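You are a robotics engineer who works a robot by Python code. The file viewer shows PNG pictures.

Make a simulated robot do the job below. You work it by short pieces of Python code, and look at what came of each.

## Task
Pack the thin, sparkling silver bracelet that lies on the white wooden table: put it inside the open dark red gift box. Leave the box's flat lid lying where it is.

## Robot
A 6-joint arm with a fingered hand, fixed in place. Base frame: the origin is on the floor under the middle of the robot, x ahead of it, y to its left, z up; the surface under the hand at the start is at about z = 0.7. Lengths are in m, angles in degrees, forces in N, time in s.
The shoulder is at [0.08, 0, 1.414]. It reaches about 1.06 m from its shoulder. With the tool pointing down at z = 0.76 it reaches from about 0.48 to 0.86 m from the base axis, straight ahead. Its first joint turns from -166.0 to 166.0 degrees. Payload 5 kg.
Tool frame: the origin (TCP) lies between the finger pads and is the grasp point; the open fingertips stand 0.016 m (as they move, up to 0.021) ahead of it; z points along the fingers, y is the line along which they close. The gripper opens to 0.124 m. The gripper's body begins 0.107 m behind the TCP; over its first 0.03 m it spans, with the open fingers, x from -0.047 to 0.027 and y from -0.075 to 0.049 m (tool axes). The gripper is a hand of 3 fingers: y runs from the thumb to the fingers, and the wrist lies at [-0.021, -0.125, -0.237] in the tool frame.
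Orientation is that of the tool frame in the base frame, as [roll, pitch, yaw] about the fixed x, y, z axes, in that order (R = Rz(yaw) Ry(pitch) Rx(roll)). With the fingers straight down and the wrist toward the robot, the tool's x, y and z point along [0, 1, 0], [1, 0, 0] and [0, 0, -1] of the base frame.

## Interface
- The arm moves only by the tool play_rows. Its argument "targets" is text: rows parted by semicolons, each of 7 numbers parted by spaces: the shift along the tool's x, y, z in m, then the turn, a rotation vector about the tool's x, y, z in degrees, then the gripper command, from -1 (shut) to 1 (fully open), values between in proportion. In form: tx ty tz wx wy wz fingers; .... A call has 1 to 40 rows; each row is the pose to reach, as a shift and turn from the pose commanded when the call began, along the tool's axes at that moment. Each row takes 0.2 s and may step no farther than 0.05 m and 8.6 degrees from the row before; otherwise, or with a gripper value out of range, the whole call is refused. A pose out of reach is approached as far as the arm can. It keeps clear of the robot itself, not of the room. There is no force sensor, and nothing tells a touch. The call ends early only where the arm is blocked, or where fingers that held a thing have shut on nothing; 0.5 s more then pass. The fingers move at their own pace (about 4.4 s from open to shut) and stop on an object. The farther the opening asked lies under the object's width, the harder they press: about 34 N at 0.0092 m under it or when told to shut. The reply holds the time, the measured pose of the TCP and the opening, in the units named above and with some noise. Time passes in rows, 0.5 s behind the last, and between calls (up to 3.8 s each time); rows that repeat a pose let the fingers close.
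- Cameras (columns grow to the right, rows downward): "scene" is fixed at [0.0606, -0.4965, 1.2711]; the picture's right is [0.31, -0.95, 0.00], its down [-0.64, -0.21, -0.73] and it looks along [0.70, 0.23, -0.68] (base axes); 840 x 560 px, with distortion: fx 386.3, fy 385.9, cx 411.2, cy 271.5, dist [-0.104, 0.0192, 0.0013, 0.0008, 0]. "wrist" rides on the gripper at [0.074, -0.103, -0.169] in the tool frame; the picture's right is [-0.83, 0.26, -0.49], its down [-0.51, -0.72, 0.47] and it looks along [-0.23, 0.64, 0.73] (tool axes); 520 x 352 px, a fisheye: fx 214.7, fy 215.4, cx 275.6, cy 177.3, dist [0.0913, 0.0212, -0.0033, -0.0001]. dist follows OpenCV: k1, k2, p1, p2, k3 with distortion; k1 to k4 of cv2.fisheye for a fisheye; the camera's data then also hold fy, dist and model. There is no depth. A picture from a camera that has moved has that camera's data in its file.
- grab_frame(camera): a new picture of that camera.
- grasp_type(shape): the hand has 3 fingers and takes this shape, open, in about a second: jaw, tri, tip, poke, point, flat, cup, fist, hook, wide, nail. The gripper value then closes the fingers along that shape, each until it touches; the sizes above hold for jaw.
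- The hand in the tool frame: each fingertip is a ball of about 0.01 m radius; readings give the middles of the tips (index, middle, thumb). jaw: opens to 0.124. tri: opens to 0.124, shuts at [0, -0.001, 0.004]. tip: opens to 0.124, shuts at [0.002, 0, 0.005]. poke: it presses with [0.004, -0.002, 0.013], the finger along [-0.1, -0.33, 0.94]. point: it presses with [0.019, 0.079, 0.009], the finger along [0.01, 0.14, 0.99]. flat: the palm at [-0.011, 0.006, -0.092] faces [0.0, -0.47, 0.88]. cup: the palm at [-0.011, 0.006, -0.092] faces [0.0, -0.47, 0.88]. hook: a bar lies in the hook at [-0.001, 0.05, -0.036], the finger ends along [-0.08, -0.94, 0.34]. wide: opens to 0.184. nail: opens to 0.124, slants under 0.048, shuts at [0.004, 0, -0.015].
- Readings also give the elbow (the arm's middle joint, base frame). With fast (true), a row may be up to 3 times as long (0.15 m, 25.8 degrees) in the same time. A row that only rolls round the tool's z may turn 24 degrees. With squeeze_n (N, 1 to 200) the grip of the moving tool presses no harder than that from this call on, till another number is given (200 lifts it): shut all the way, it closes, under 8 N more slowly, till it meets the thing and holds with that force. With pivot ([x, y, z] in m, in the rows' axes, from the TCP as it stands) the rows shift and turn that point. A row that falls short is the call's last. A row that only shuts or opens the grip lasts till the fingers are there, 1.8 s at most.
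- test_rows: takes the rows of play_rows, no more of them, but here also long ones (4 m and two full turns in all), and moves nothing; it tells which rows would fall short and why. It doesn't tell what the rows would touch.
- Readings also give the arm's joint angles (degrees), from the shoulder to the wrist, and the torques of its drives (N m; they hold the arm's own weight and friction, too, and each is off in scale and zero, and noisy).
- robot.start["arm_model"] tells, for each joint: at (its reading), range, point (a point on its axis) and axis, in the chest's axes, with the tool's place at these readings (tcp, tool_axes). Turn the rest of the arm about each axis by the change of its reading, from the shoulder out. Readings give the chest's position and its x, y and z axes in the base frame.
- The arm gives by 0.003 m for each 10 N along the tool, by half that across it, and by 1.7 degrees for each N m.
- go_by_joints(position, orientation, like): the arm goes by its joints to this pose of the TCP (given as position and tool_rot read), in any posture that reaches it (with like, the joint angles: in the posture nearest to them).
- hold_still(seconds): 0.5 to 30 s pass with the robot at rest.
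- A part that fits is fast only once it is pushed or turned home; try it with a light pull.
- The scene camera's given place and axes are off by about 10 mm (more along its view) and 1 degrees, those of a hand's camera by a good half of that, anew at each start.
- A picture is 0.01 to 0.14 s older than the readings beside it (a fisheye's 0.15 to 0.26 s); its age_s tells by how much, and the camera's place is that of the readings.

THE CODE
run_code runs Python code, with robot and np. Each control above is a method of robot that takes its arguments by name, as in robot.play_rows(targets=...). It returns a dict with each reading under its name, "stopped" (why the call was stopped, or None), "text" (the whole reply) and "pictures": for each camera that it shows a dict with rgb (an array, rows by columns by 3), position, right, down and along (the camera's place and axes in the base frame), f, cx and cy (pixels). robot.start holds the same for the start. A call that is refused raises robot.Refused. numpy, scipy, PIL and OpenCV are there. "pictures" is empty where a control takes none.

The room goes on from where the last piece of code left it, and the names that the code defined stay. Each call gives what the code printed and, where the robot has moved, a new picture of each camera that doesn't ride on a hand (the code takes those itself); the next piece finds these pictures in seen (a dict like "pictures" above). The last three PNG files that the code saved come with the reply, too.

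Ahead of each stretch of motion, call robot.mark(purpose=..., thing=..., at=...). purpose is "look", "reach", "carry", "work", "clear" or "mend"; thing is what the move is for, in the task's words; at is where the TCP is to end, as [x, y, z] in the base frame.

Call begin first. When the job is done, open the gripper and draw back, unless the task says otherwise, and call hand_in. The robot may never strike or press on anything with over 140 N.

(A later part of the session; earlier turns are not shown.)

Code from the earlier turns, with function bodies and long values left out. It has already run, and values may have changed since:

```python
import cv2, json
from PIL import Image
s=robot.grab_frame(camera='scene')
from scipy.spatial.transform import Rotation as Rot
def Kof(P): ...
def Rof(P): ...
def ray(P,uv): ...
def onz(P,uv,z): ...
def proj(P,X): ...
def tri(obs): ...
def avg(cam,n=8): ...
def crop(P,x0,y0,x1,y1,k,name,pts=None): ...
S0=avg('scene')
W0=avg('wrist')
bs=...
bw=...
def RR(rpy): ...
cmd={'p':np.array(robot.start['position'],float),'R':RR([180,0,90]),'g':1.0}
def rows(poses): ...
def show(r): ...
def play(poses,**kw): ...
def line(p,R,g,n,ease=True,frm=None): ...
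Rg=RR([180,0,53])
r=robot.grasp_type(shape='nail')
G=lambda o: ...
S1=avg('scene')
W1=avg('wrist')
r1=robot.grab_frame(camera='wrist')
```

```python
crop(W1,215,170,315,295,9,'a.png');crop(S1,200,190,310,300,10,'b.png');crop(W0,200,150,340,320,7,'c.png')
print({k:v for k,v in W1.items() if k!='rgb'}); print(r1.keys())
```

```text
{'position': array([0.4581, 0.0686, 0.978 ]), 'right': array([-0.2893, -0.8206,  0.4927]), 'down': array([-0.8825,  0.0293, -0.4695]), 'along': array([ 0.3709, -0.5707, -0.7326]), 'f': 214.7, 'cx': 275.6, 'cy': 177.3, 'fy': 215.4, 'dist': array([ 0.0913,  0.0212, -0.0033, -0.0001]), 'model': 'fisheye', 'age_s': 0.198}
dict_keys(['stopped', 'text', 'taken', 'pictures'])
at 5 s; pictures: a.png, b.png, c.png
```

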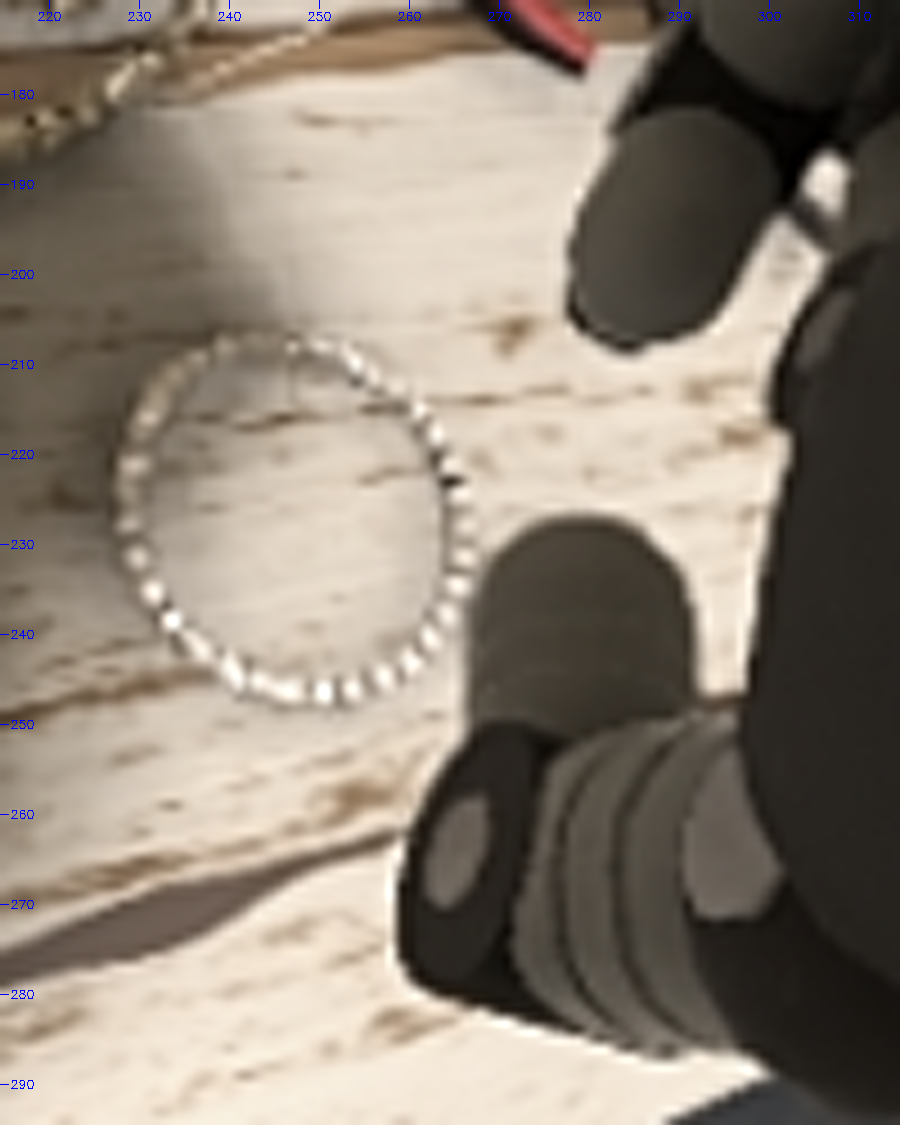

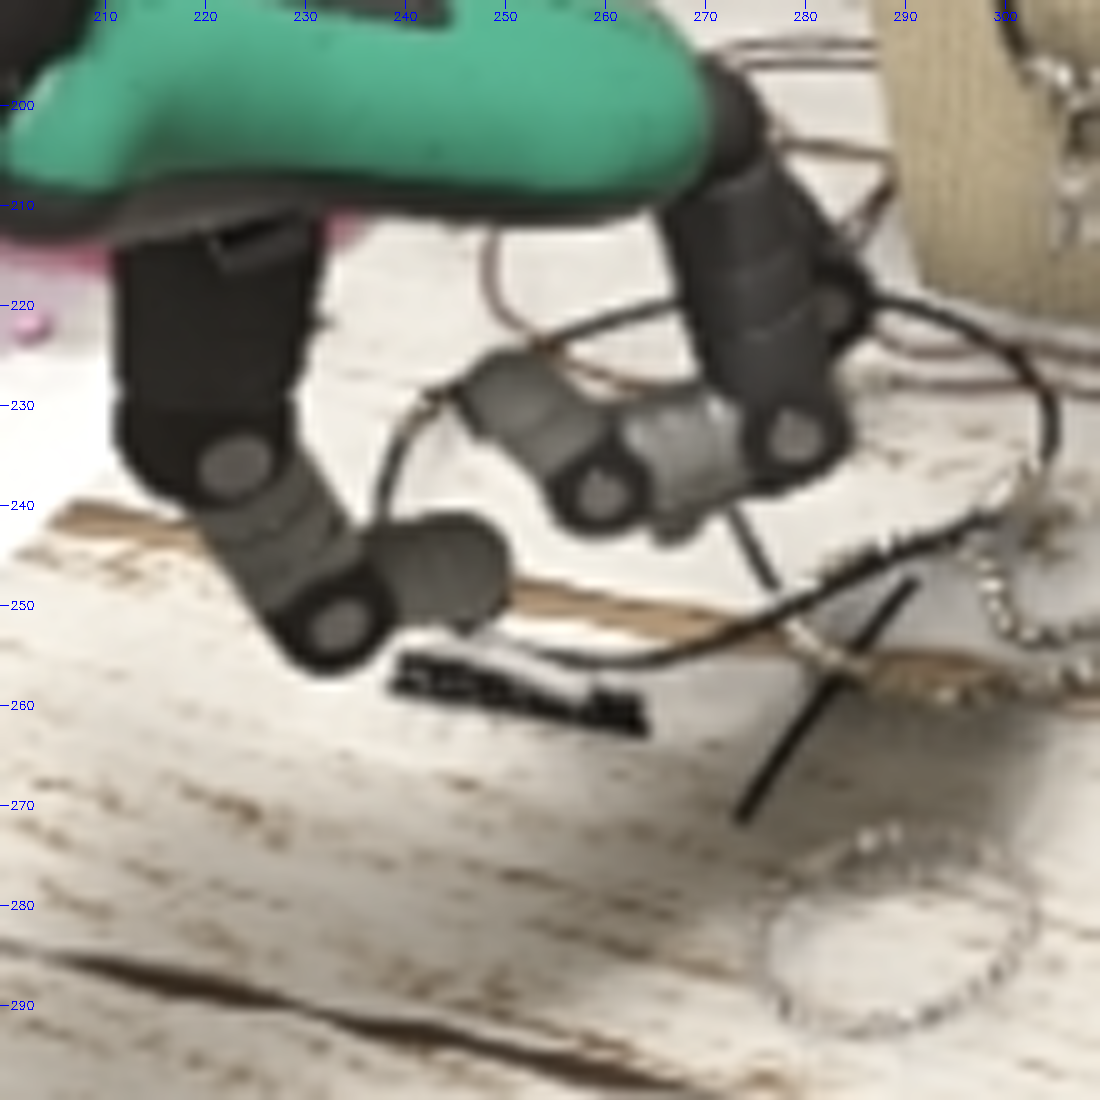

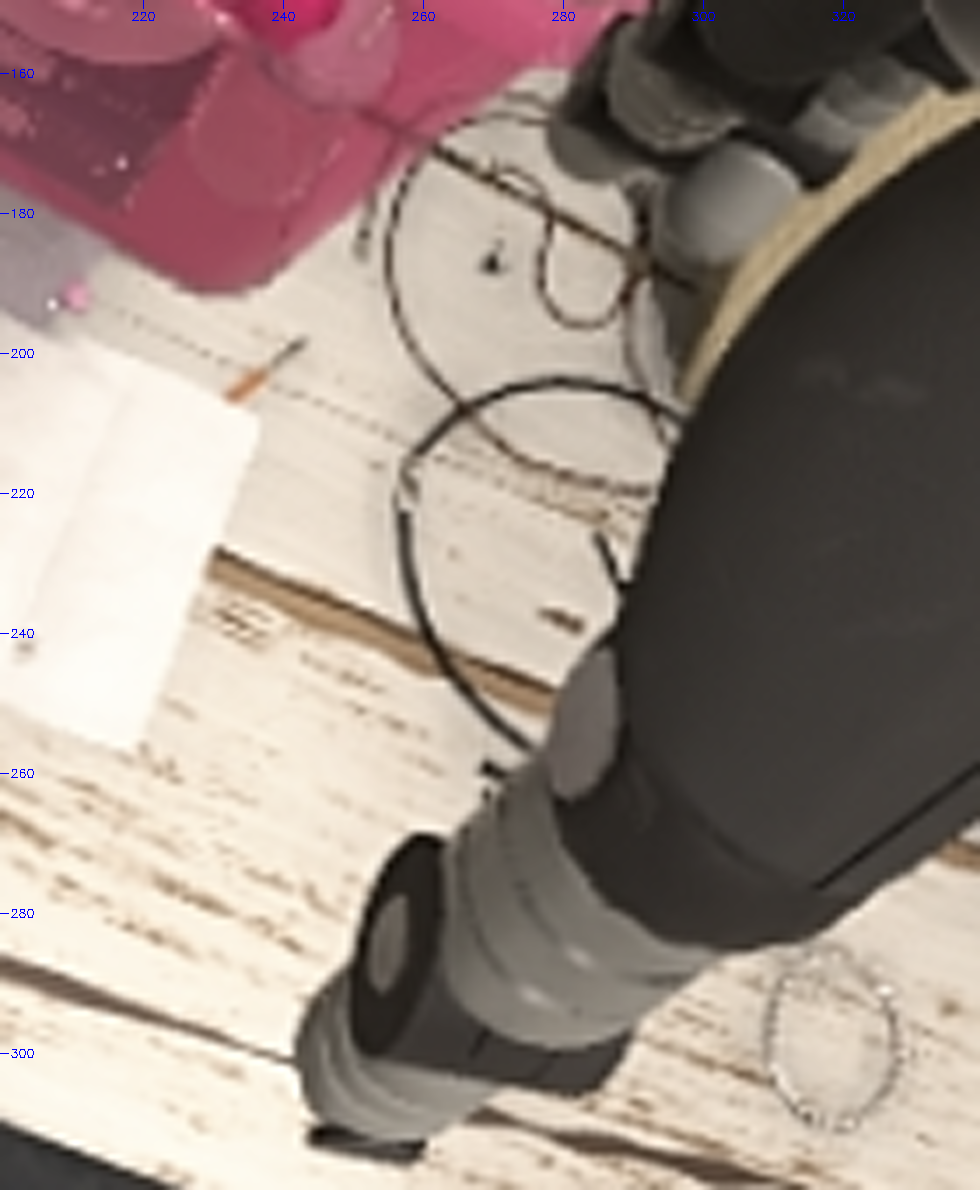

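```python
def ortho(P,z,x0=.40,x1=.92,y0=-.40,y1=.42,res=.001):
    xs=np.arange(x1,x0,-res);ys=np.arange(y1,y0,-res)
    Y,X=np.meshgrid(ys,xs);pts=np.c_[X.ravel(),Y.ravel(),np.full(X.size,z)]
    uv=proj(P,pts).astype(np.float32)
    uv[((pts-P['position'])@P['along'])<0.02]=-10
    uv=uv.reshape(X.shape+(2,))
    return cv2.remap(P['rgb'],uv[...,0],uv[...,1],cv2.INTER_CUBIC),xs,ys
oW0,xs,ys=ortho(W0,.705);oW1,_,_=ortho(W1,.705);oS0,_,_=ortho(S0,.705)
for n,o in zip('abc',(oW0,oW1,oS0)): Image.fromarray(cv2.resize(o,None,fx=1.6,fy=1.6)).save(n+'.png')
def tool2base(p,R,x): return np.array(p)+R.apply(x)
R1=RR([-179.9,.2,53]);p1=np.array([.496,-.0531,.8096])
tips1=np.array([[0.0048, 0.0184, -0.0138], [-0.0129, -0.0045, -0.057], [0.0025, -0.022, -0.0161]])
print(proj(W1,tool2base(p1,R1,tips1)),proj(S1,tool2base(p1,R1,tips1)))
tips0=np.array(robot.start['fingertips']);p0=np.array(robot.start['position']);R0=RR([180,0,90])
print(proj(W0,tool2base(p0,R0,tips0)),proj(S0,tool2base(p0,R0,tips0)))
```

```text
[[289.5544 197.8157]
 [330.8271 209.0645]
 [282.597  234.8429]] [[267.9052 242.3095]
 [252.9661 232.8252]
 [247.2364 249.7876]]
[[288.6439 167.8992]
 [305.3208 178.8046]
 [258.7019 295.8584]] [[156.1966 144.464 ]
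 [165.666  145.9662]
 [ 97.664  178.9428]]
at 5 s; pictures: a.png, b.png, c.png
```

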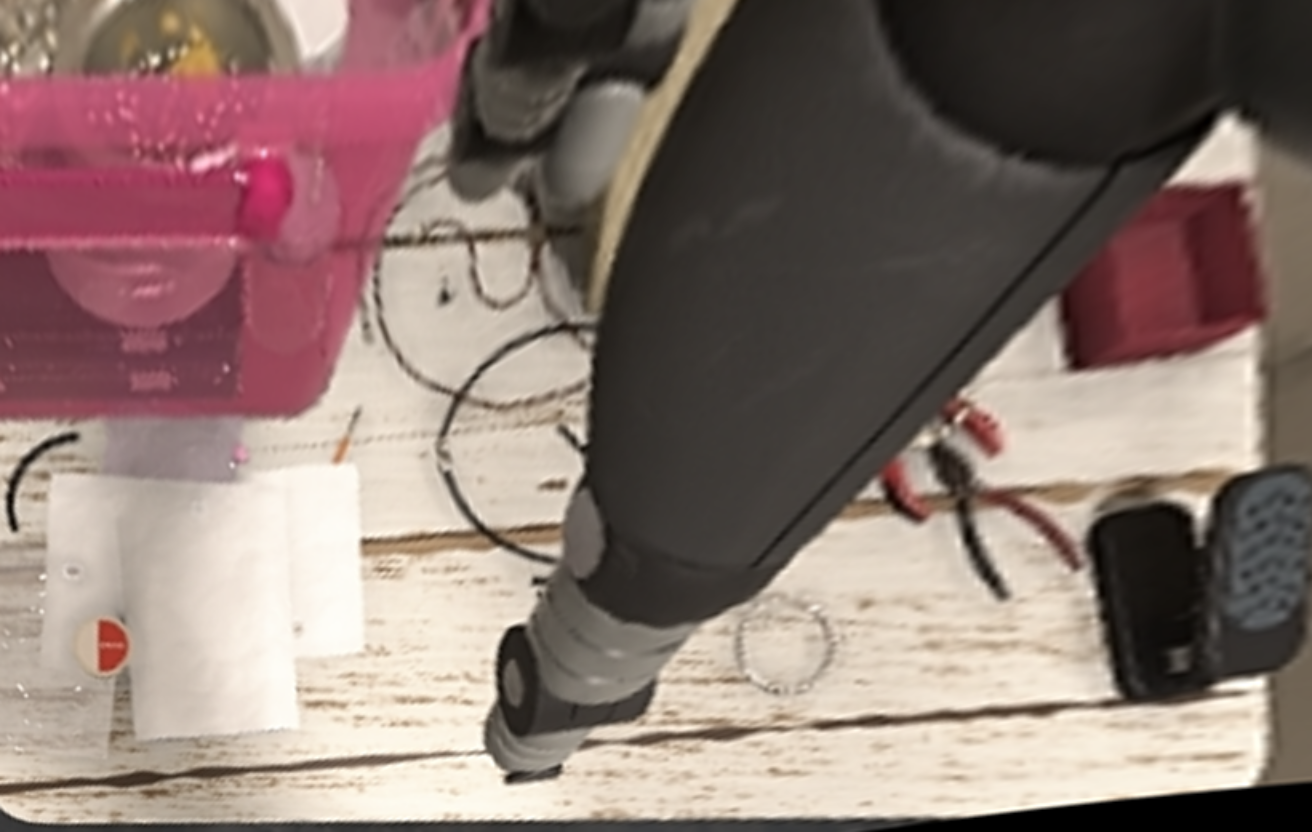

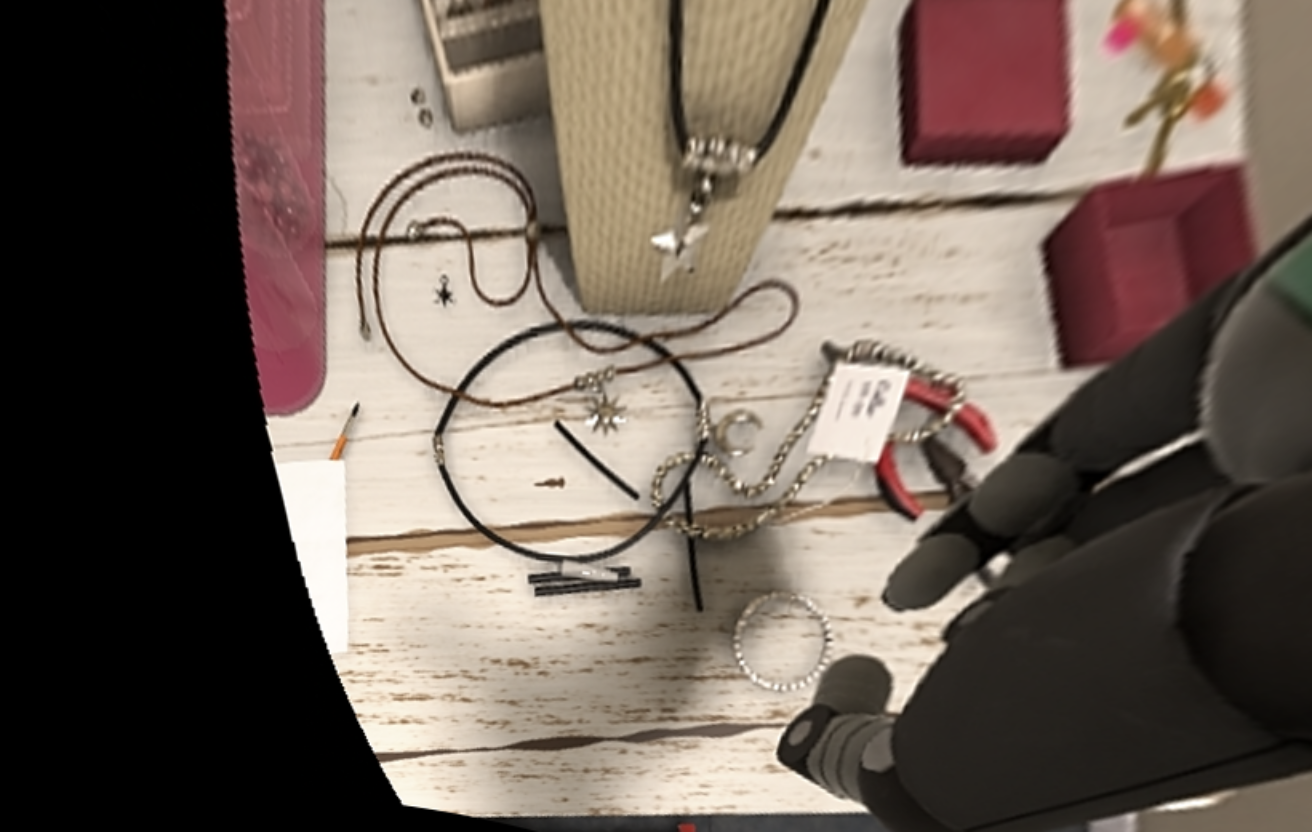

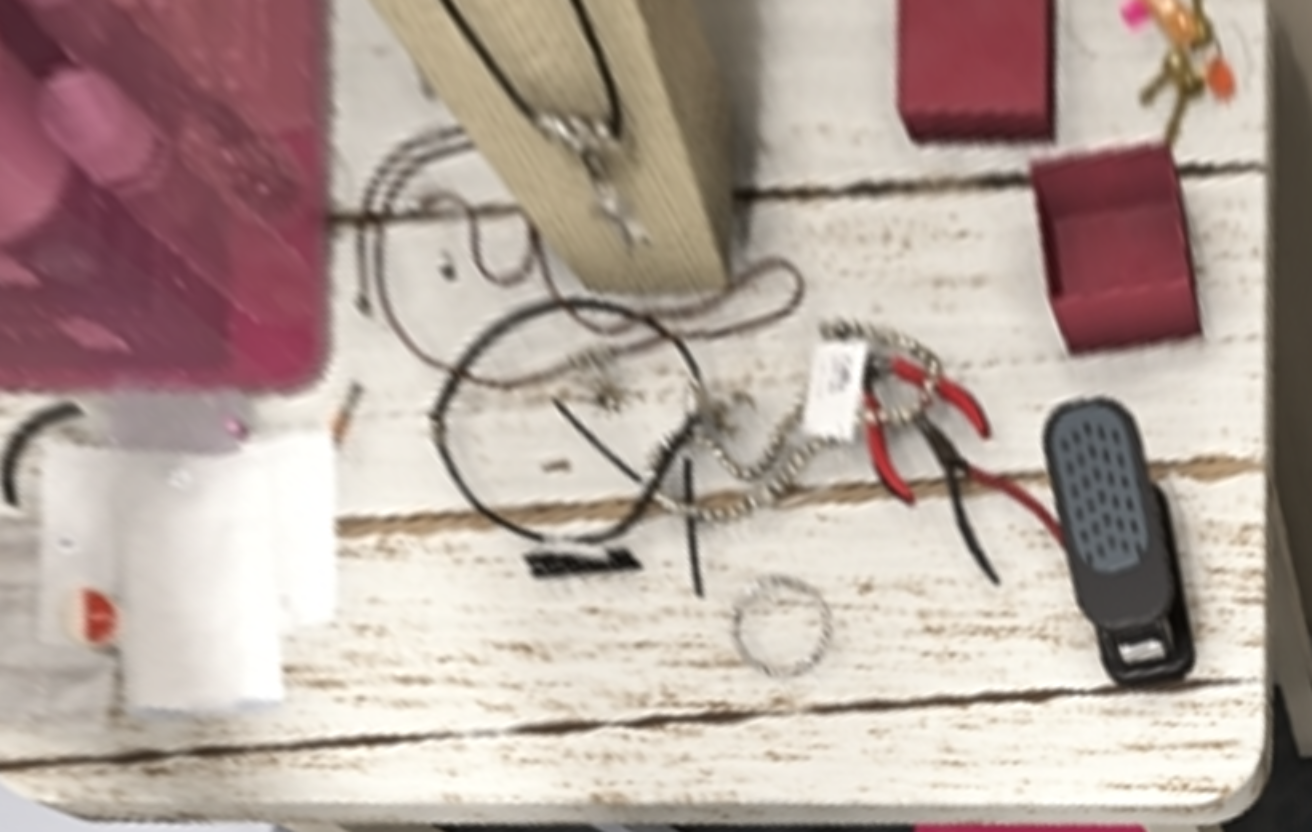

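```python
from scipy.optimize import least_squares
def hp(o):
    g=np.log(cv2.cvtColor(o,cv2.COLOR_RGB2GRAY).astype(np.float32)+10)
    return cv2.GaussianBlur(g,(0,0),1.5)-cv2.GaussianBlur(g,(0,0),6)
def match(Pa,Pb,z,centers,h=16,sr=18,thr=.6,Pa0=None,Pb0=None):
    oa,xs,ys=ortho(Pa,z);ob,_,_=ortho(Pb,z);A=hp(oa);B=hp(ob);out=[]
    ga=cv2.cvtColor(oa,cv2.COLOR_RGB2GRAY);gb=cv2.cvtColor(ob,cv2.COLOR_RGB2GRAY)
    for x,y in centers:
        i=int(round((xs[0]-x)*1000));j=int(round((ys[0]-y)*1000))
        if i-h-sr<0 or j-h-sr<0 or i+h+sr>=A.shape[0] or j+h+sr>=A.shape[1]: continue
        T=A[i-h:i+h+1,j-h:j+h+1];Sx=B[i-h-sr:i+h+sr+1,j-h-sr:j+h+sr+1]
        if (ga[i-h-4:i+h+5,j-h-4:j+h+5]<85).mean()>.04: continue
        c=cv2.matchTemplate(Sx,T,cv2.TM_CCOEFF_NORMED);_,m,_,(u,v)=cv2.minMaxLoc(c)
        if m<thr or u in(0,2*sr) or v in (0,2*sr): continue
        du=.5*(c[v,u-1]-c[v,u+1])/(c[v,u-1]-2*c[v,u]+c[v,u+1]);dv=.5*(c[v-1,u]-c[v+1,u])/(c[v-1,u]-2*c[v,u]+c[v+1,u])
        Xa=[xs[i],ys[j],z];Xb=[xs[i]-(v+dv-sr)*.001,ys[j]-(u+du-sr)*.001,z]
        out.append((proj(Pa,Xa)[0],proj(Pb,Xb)[0],Xa,Xb,m))
    return out
cen=[(x,y) for x in np.arange(.44,.531,.015) for y in np.arange(-.36,.22,.02) if not(np.hypot(x-.52,y+.07)<.06) and not(x>.47 and y<-.23) and not (x>.5 and y>.17)]
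cen+=[(x,y) for x in (.545,.56,.575) for y in (.12,.14,.16)]+[(x,y) for x in (.735,.75,.765,.78) for y in (-.11,-.13,-.15,-.17,-.19)]+[(x,y) for x in(.545,.56) for y in(-.13,-.15)]
views={'S0':S0,'W0':W0,'W1':W1}
M=[]
for a,b in [('W1','W0'),('W1','S0'),('W0','S0')]:
    m=match(views[a],views[b],.705,cen);print(a,b,len(m),np.median([np.array(k[3])-k[2] for k in m],0))
    M+=[(a,b,np.array([k[0] for k in m]),np.array([k[1] for k in m]))]
def corr(P,x):
    e=x[0:6] if P['model']=='fisheye' else x[6:12]
    Q=dict(P);Rm=Rof(P);Q['position']=P['position']+Rm@e[:3];R2=Rm@Rot.from_rotvec(e[3:]).as_matrix()
    Q['right'],Q['down'],Q['along']=R2.T;return Q
tipobs=[('W1',tool2base(p1,R1,tips1[0]),(287.7,197.5),2.),('W1',tool2base(p1,R1,tips1[2]),(279.5,238),3.),
        ('S0',tool2base(p1,R1,tips1[2]),(245,246.7),1.5),('S0',tool2base(p0,R0,tips0[2]),(97,176),1.5),('S0',tool2base(p0,R0,tips0[1]),(164.3,142),1.5),('S0',tool2base(p1,R1,tips1[1]),(250.5,229.7),1.5)]
def res(x,usetips=True):
    r=[x[0:3]/.004,x[3:6]/np.radians(.45),x[6:9]/np.array([.007,.007,.012]),x[9:12]/np.radians(.8)]
    V={k:corr(v,x) for k,v in views.items()}
    for a,b,ua,ub in M:
        r.append(((onz(V[a],ua,x[12])-onz(V[b],ub,x[12]))[:,:2]/np.array([.0007,.0015])).ravel())
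    if usetips:
        for k,X,uv,sg in tipobs: r.append((proj(V[k],X)[0]-uv)/sg)
    return np.concatenate(r)
b1=[(229,221),(231,215.5),(233.5,211.5),(240,208),(247,208),(253.5,209.5),(261,215),(263.3,218),(265.7,225),(266,231),(265.3,234.5),(262.5,240.3),(257.3,244.8),(250.5,246.3),(246,246),(240.3,243.7),(233.6,238.3),(231.5,235.3),(229.5,231)]
for ut in (False,True):
    sol=least_squares(res,np.r_[np.zeros(12),.703],loss='soft_l1',x_scale=.005,args=(ut,));X=sol.x
    sd=np.sqrt(np.diag(np.linalg.inv(sol.jac.T@sol.jac)))
    print(X,'\n',sd,np.median(np.abs(sol.fun)))
    print(cv2.fitEllipse((onz(corr(W1,X),b1,X[12]+.002)[:,:2]*1000).astype(np.float32)))
    print([np.round(proj(corr(views[k],X),x)[0]-uv,1) for k,x,uv,sg in tipobs])
```

```text
W1 W0 26 [-0.0015 -0.001   0.    ]
W1 S0 69 [ 0.0105 -0.0017  0.    ]
W0 S0 74 [0.0098 0.0004 0.    ]
[ 0.0036  0.0014 -0.0004  0.0045 -0.0023  0.005   0.004   0.0044  0.0011
  0.0005 -0.0111 -0.0047  0.7063] 
 [0.0033 0.0026 0.0032 0.0037 0.0037 0.0051 0.004  0.0038 0.005  0.0016
 0.0055 0.0047 0.0046] 0.2507056333450608
((518.7186279296875, -70.25875854492188), (57.43770980834961, 57.9780387878418), 178.022216796875)
[array([-1.3, -0.2]), array([-0.4, -3.8]), array([4.8, 0.2]), array([ 4.9, -0.2]), array([5.3, 1.4]), array([5. , 0.2])]
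[ 0.0025 -0.0005  0.005   0.0003  0.003   0.0079  0.0089  0.008  -0.0031
 -0.0006 -0.0067 -0.0004  0.6998] 
 [0.0014 0.0013 0.0016 0.0019 0.0026 0.0029 0.0029 0.0021 0.0031 0.0015
 0.0041 0.0025 0.0021] 0.2695365562913451
((521.9727172851562, -75.11861419677734), (58.064945220947266, 58.70906066894531), 176.8718719482422)
[array([-0.9,  1.4]), array([ 0.1, -0.9]), array([ 1.2, -1.3]), array([ 1.4, -0.9]), array([1.6, 0.8]), array([ 1.2, -1.3])]
at 5 s; pictures: none, as the robot has not moved
```

```python
C=np.array([.5215,-.0745,0]);ey=Rg.apply([0,1,0]);ex=Rg.apply([1,0,0])
pin=C-.0292*ey;tcp=pin-Rg.apply([.004,-.001,0]);tcp[2]=.722;print(tcp)
robot.mark(purpose='reach',thing='thin silver bracelet',at=tcp.tolist())
r2=play(line(tcp,Rg,G(0.015),7))
S2=avg('scene');W2=avg('wrist')
crop(W2,225,160,335,295,8,'a.png');crop(S2,215,220,325,320,10,'b.png');crop(W2,0,0,520,352,2.5,'c.png')
```

```text
[ 0.4966 -0.0607  0.722 ]
stopped None
time_s 6.5
position [0.4975, -0.0608, 0.7214]
tool_rot [-179.8, 0.1, 52.9]
opening 0.0159
fingertips [[0.0055, 0.0181, -0.0145], [-0.0129, -0.0045, -0.057], [0.003, -0.0186, -0.0163]]
joint angles [0.4, -14.0, 0.0, 103.8, -24.2, -61.1, 43.0]
joint torques [-0.17, 7.55, -0.1, 11.08, -0.71, 1.28, 0.15]
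at 6 s; pictures: scene, a.png, b.png, c.png
```

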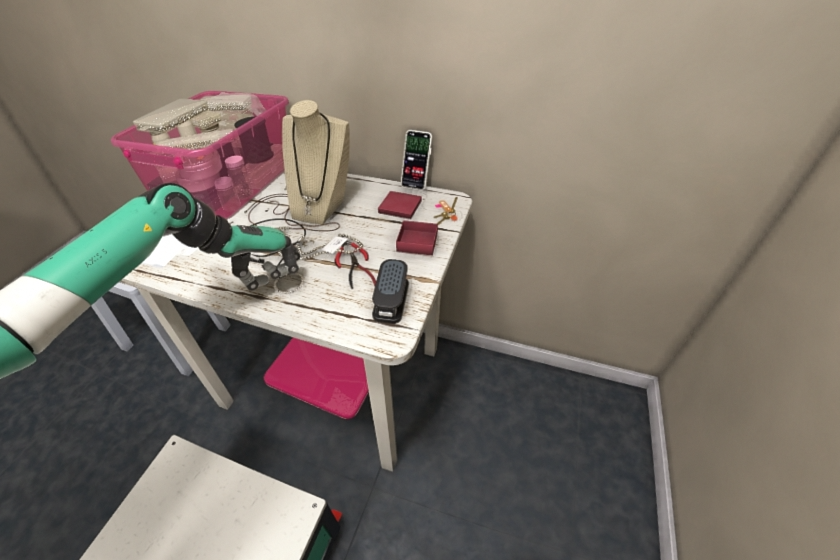

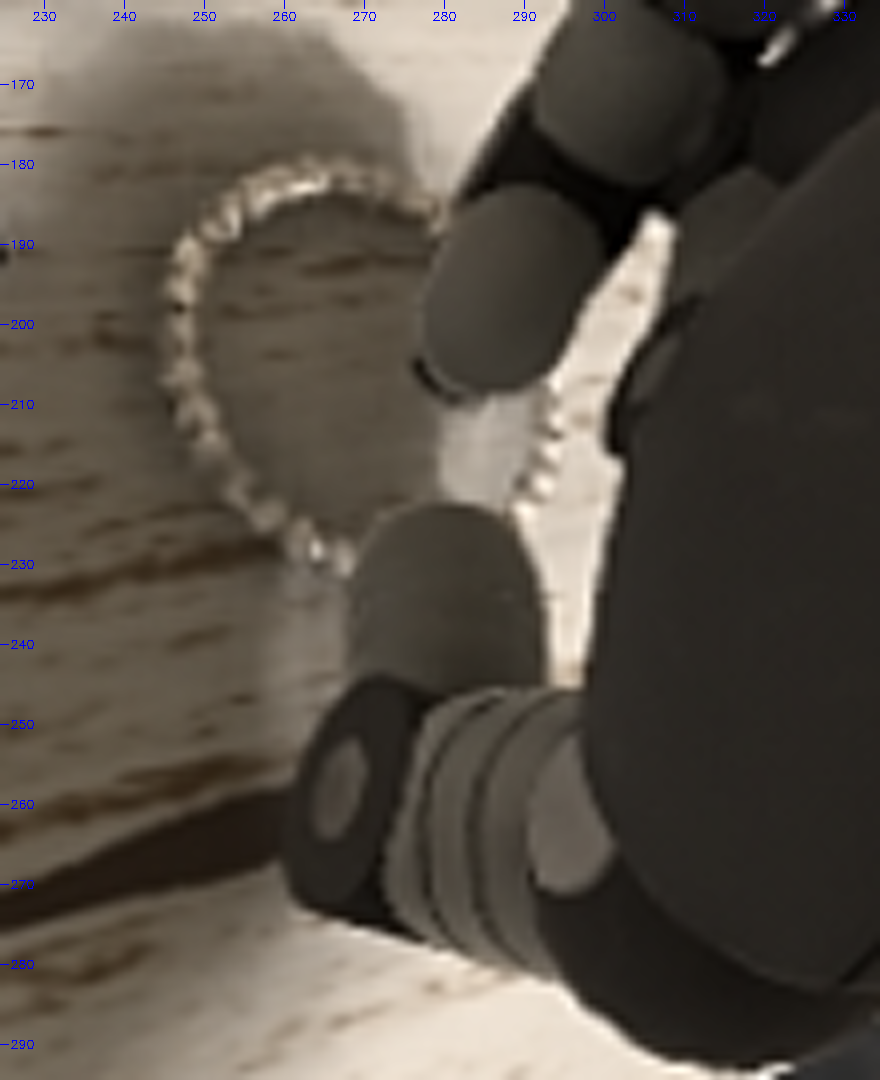

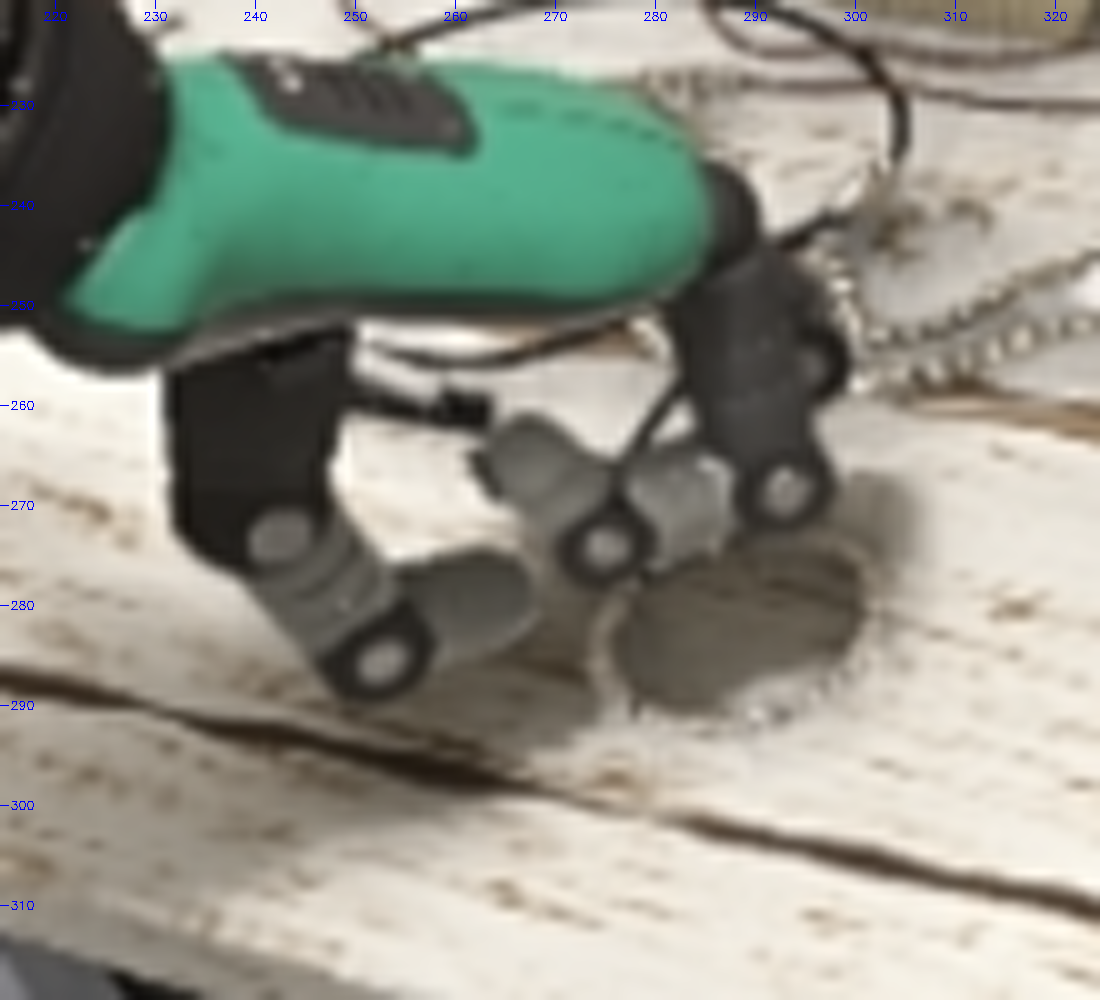

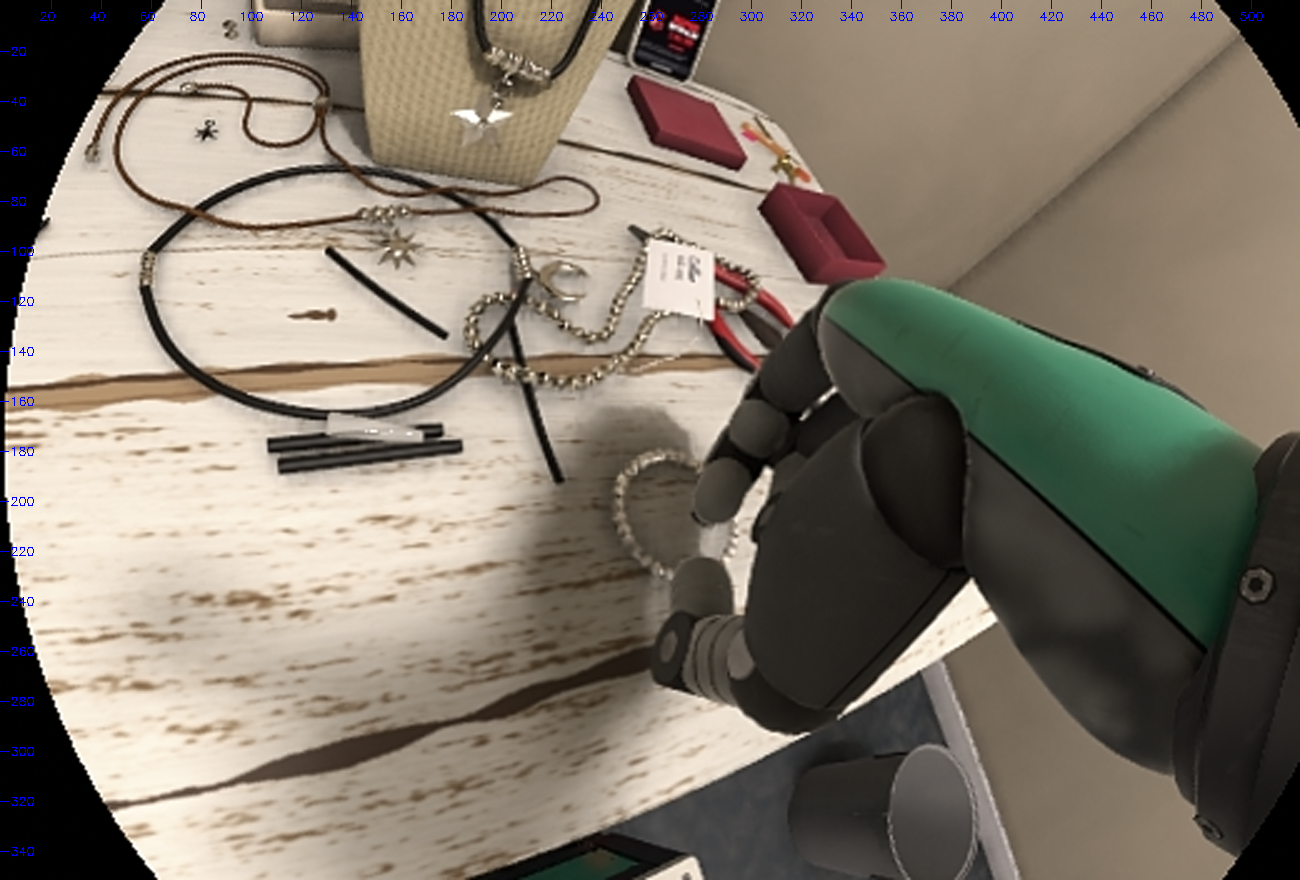

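```python
views['W2']=W2
for a,b in [('W2','W1'),('W2','W0'),('W2','S0')]:
    m=match(corr(views[a],X),corr(views[b],X),.70,cen,sr=6);print(a,b,len(m),np.median([np.array(k[3])-k[2] for k in m],0))
    M+=[(a,b,np.array([k[0] for k in m]),np.array([k[1] for k in m]))]
p2=np.array(r2['position']);R2=RR(r2['tool_rot']);tips2=np.array(r2['fingertips'])
tipobs+=[('W2',tool2base(p2,R2,tips2[0]),(286.7,199),2.),('W2',tool2base(p2,R2,tips2[2]),(280.5,234),3.),('S0',tool2base(p2,R2,tips2[2]),(262.8,279.5),1.5),('S0',tool2base(p2,R2,tips2[1]),(267.3,265.3),1.5)]
b2=[(247.3,198),(247.8,192),(252.7,186.7),(257.5,183.3),(262.5,181.8),(268,181.8),(272.3,183),(279,186.3),(247.2,205.5),(250.3,214),(254,221),(257.7,224),(263.5,228),(267,229),(290,222.3),(291.7,219.5),(292.7,216),(293.3,211.5)]
for ut in (False,True):
    sol=least_squares(res,np.r_[np.zeros(12),.703],loss='soft_l1',x_scale=.005,args=(ut,));X=sol.x
    sd=np.sqrt(np.diag(np.linalg.inv(sol.jac.T@sol.jac)))
    print(X,'\n',sd,np.median(np.abs(sol.fun)))
    for P_,b_ in((W1,b1),(W2,b2),(S0,bs)): print(cv2.fitEllipse((onz(corr(P_,X),b_,X[12]+.002)[:,:2]*1000).astype(np.float32)))
    print([np.round(proj(corr(views[k],X),x)[0]-uv,1) for k,x,uv,sg in tipobs])
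def ontoolx(P,uv,p,R,x):
    o=R.inv().apply(P['position']-p);d=R.inv().apply(ray(P,uv));return o+d*((x-o[0])/d[:,0])[:,None]
Sc=corr(S2,X);Wc=corr(W2,X)
print('thumb dip',ontoolx(Sc,(252,285.3),p2,R2,-.009),ontoolx(Wc,(267,258),p2,R2,.015))
print('thumb pip',ontoolx(Sc,(242.5,273),p2,R2,-.012),ontoolx(Wc,(296,261),p2,R2,.017))
print('middle dip,pip',ontoolx(Sc,[(275,274),(293,268.3)],p2,R2,-.023))
print('index pip',ontoolx(Sc,[(294.5,256)],p2,R2,-.001))
print('thumb tip',R2.inv().apply(tri([(Sc,(262.8,279.5)),(Wc,(280.5,234))])[0]-p2))
print('index nail',ontoolx(Wc,[(279.5,208.5)],p2,R2,.006))
Wg=dict(W2);Wg['rgb']=(255*(W2['rgb']/255.)**.55).astype(np.uint8)
crop(Wg,255,180,315,250,14,'a.png')
Sg=dict(S2);Sg['rgb']=(255*(S2['rgb']/255.)**.7).astype(np.uint8)
crop(Sg,235,255,305,305,16,'b.png')
```

```text
W2 W1 44 [-0.0006 -0.0015  0.    ]
W2 W0 5 [-0.0006 -0.0004  0.    ]
W2 S0 43 [-0.0008 -0.002   0.    ]
[-0.0059 -0.0026  0.001   0.0172 -0.0027 -0.0035  0.0087 -0.004  -0.0122
 -0.0044 -0.0048 -0.0164  0.6948] 
 [0.0036 0.0023 0.0033 0.0035 0.0037 0.0056 0.0031 0.0039 0.0051 0.0014
 0.006  0.005  0.0048] 0.5589792910936311
((530.947998046875, -68.81710815429688), (59.385677337646484, 60.101524353027344), 9.682977676391602)
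((530.9057006835938, -65.61336517333984), (58.902408599853516, 59.632511138916016), 28.349374771118164)
((530.3507080078125, -66.13975524902344), (58.195072174072266, 60.05488204956055), 51.23484420776367)
[array([8.6, 6.9]), array([10.5,  3.9]), array([2.9, 1.3]), array([5.4, 0.5]), array([5.1, 2.6]), array([3.1, 1.8]), array([9.6, 5.3]), array([10.4,  4.3]), array([1.9, 1.4]), array([1.8, 2.7])]
[ 0.0005 -0.0013  0.0057  0.0063  0.0076  0.0139  0.0015  0.0052 -0.02
 -0.0044  0.0124 -0.0007  0.6945] 
 [0.001  0.0008 0.0012 0.0014 0.002  0.0023 0.0023 0.0017 0.0023 0.0014
 0.0035 0.002  0.0013] 0.5928843013386365
((526.4457397460938, -77.80846405029297), (59.27664566040039, 59.96735763549805), 9.25147533416748)
((526.4960327148438, -74.51859283447266), (58.73291778564453, 59.4542350769043), 28.660995483398438)
((525.9281005859375, -75.1034164428711), (58.0765495300293, 59.93473434448242), 50.13108825683594)
[array([0.4, 3.4]), array([1.9, 1.4]), array([ 0.5, -0.9]), array([1.6, 0. ]), array([0.6, 1.9]), array([ 0.8, -0.6]), array([1.4, 1.9]), array([1.9, 1.7]), array([-0.3, -0.9]), array([-0.4,  0.2])]
thumb dip [[-0.009  -0.0435 -0.0209]] [[ 0.015  -0.0461 -0.0261]]
thumb pip [[-0.012  -0.0523 -0.0614]] [[ 0.017  -0.058  -0.0703]]
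middle dip,pip [[-0.023   0.0039 -0.0375]
 [-0.023   0.0415 -0.0334]]
index pip [[-0.001   0.056  -0.0438]]
thumb tip [ 0.0039 -0.0176 -0.0136]
index nail [[ 0.006   0.0155 -0.0003]]
at 6 s; pictures: a.png, b.png
```

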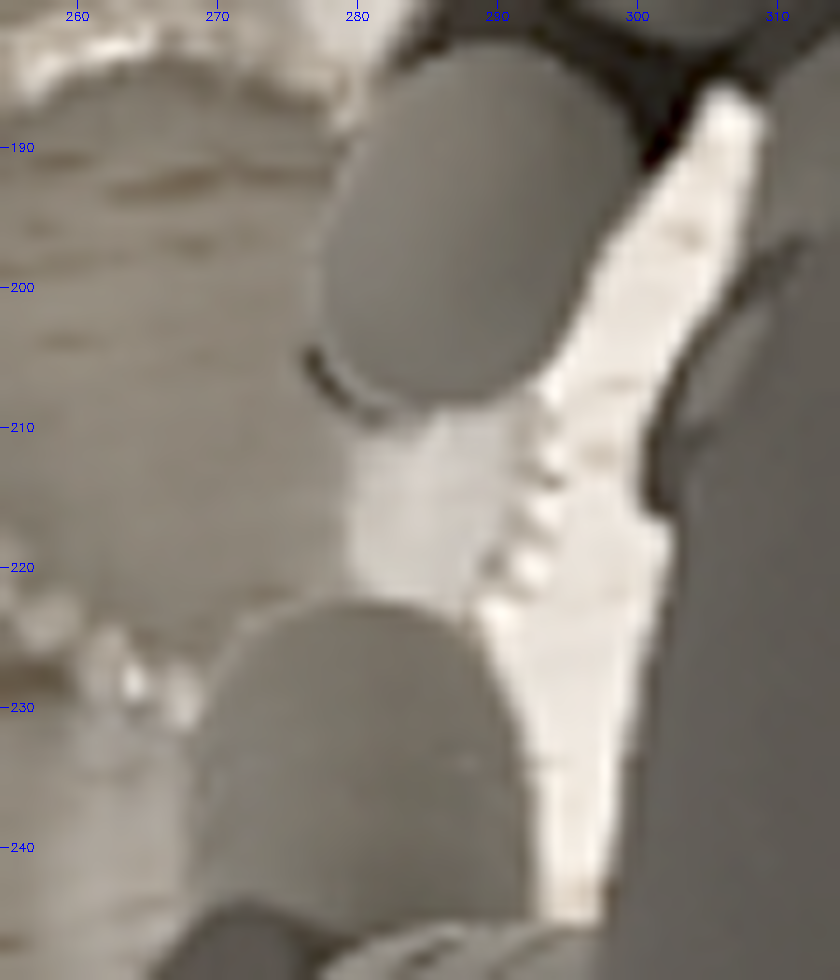

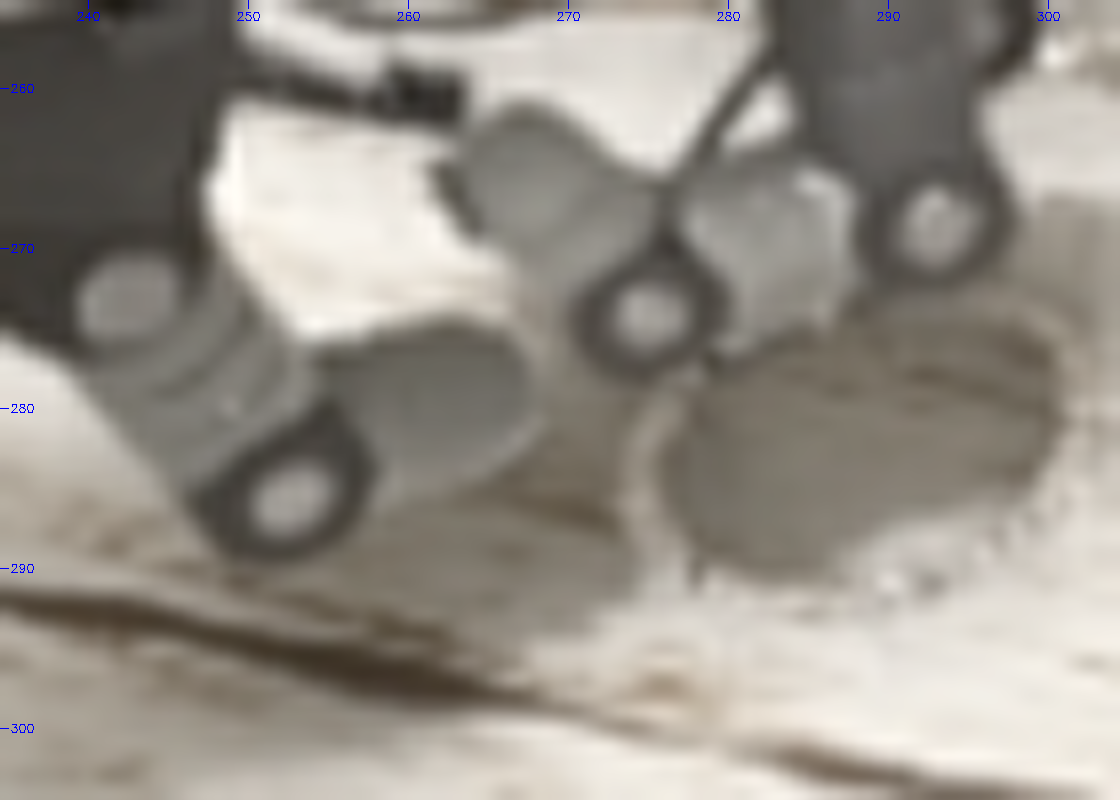

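```python
poses={'W0':(p0,R0),'W1':(p1,R1),'W2':(p2,R2)}
hobs=[('W','W1',tips1[0],(287.7,197.5),2.),('W','W1',tips1[2],(279.5,238),3.),('S','W1',tips1[2],(245,246.7),1.5),('S','W0',tips0[2],(97,176),1.5),('S','W0',tips0[1],(164.3,142),1.5),('S','W1',tips1[1],(250.5,229.7),1.5),
('W','W2',tips2[0],(286.7,199),2.),('W','W2',tips2[2],(280.5,234),3.),('S','W2',tips2[2],(262.8,279.5),1.5),('S','W2',tips2[1],(267.3,265.3),1.5)]
def vp(k,x):
    i=13+6*list(poses).index(k);e=x[i:i+6];p,R=poses[k];dR=Rot.from_rotvec(e[3:]);return p+e[:3],dR*R,dR
def V2(k,x):
    Q=corr(views[k],x)
    if k in poses:
        p,R,dR=vp(k,x);Q['position']=p+dR.apply(Q['position']-poses[k][0])
        for n in('right','down','along'):Q[n]=dR.apply(Q[n])
    return Q
def res2(x,ut=True):
    r=[x[0:3]/.004,x[3:6]/np.radians(.45),x[6:9]/np.array([.007,.007,.012]),x[9:12]/np.radians(.8),(x[13:].reshape(-1,6)/np.array([.0012,.002,.001,.003,.003,.003])).ravel()]
    V={k:V2(k,x) for k in views}
    for a,b,ua,ub in M: r.append(((onz(V[a],ua,x[12])-onz(V[b],ub,x[12]))[:,:2]/np.array([.0005,.001])).ravel())
    if ut:
        for c,k,t,uv,sg in hobs:
            p,R,_=vp(k,x);r.append((proj(V[k if c=='W' else 'S0'],p+R.apply(t))[0]-uv)/sg)
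    return np.concatenate(r)
for ut in (False,True):
    sol=least_squares(res2,np.r_[np.zeros(12),.703,np.zeros(18)],loss='soft_l1',x_scale=.005,args=(ut,));X2=sol.x
    sd=np.sqrt(np.diag(np.linalg.inv(sol.jac.T@sol.jac)))
    print(X2[:13],sd[12],'\n',X2[13:].reshape(-1,6),np.median(np.abs(sol.fun)))
    for k,b_ in(('W1',b1),('S0',bs),('W2',b2)):
        e=cv2.fitEllipse((onz(V2(k,X2),b_,X2[12]+.002)[:,:2]*1000).astype(np.float32));print(e)
    p,R,_=vp('W2',X2);print('ring centre in tool',R.inv().apply(np.array([e[0][0]/1e3,e[0][1]/1e3,X2[12]])-p))
    print(sol.fun[-20:])
```

```text
[ 0.0021  0.0011  0.0003  0.0059  0.0002  0.006   0.002   0.0005  0.0009
 -0.0034 -0.0083 -0.0044  0.7054] 0.004796797755754253 
 [[ 0.0004 -0.0001 -0.0007  0.0003 -0.0011  0.0014]
 [ 0.0002  0.0008 -0.0004  0.0002 -0.0004 -0.0023]
 [-0.0007 -0.0005  0.0034  0.0004  0.0003  0.0005]] 0.252050172186824
((520.066162109375, -69.2348403930664), (57.41270065307617, 57.9880256652832), 2.2945897579193115)
((519.6998291015625, -68.67428588867188), (56.6420783996582, 58.032493591308594), 40.01217269897461)
((519.9711303710938, -68.54345703125), (57.26942443847656, 57.71552276611328), 23.74191665649414)
ring centre in tool [0.0082 0.0229 0.0192]
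[ 0.2125  0.0817  0.076  -0.1468  0.5671  0.4278  0.4407  0.5206  0.5125
 -0.6043  0.0585 -0.7488 -0.7349 -0.2918 -1.2864 -0.1047 -0.9422  0.1437
 -0.6686 -0.1459]
[ 0.0025 -0.0002  0.0068  0.003   0.0032  0.0105  0.0053  0.0043  0.0004
 -0.0036 -0.0037 -0.0002  0.6997] 0.00215435758285227 
 [[-0.0001 -0.001  -0.0003 -0.     -0.0012  0.0012]
 [ 0.0005  0.0014 -0.0008  0.0002 -0.0005 -0.0025]
 [-0.0004  0.0001  0.0026  0.0004  0.0003  0.0002]] 0.26108533320899274
((523.3734130859375, -73.84901428222656), (57.72360610961914, 58.30138397216797), 2.242210865020752)
((523.0448608398438, -73.29243469238281), (56.944915771484375, 58.35829544067383), 39.61811065673828)
((523.284423828125, -73.1642074584961), (57.58156967163086, 58.03444290161133), 23.498186111450195)
ring centre in tool [0.0059 0.0285 0.0242]
[-0.3943  0.8832  0.0968 -0.0353  0.432  -0.4144  0.1343 -0.2472  0.5225
  0.5088  0.456  -0.4062  0.1393  0.1168  0.1186  0.0392  0.2865 -0.4503
  0.1274  0.0369]
at 6 s; pictures: none, as the robot has not moved
```

```python
t=cmd['p']+np.array([0,0,-.022])+.001*ex
robot.mark(purpose='reach',thing='thin silver bracelet',at=t.tolist())
r3=play(line(t,Rg,cmd['g'],5))
S3=avg('scene');W3=avg('wrist')
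def gam(P,g=.6):
    Q=dict(P);Q['rgb']=(255*(P['rgb']/255.)**g).astype(np.uint8);return Q
crop(gam(W3),240,160,320,250,12,'a.png');crop(gam(S3,.7),235,255,310,310,15,'b.png')
```

```text
stopped None
time_s 7.8
position [0.498, -0.0586, 0.6994]
tool_rot [-179.9, 0.1, 52.9]
opening 0.0159
fingertips [[0.0055, 0.0181, -0.0145], [-0.0129, -0.0045, -0.057], [0.003, -0.0186, -0.0163]]
joint angles [0.2, -13.6, 0.0, 99.9, -25.2, -58.0, 44.8]
joint torques [0.47, 8.07, 0.21, 10.74, -0.63, 1.21, 0.18]
at 8 s; pictures: scene, a.png, b.png
```

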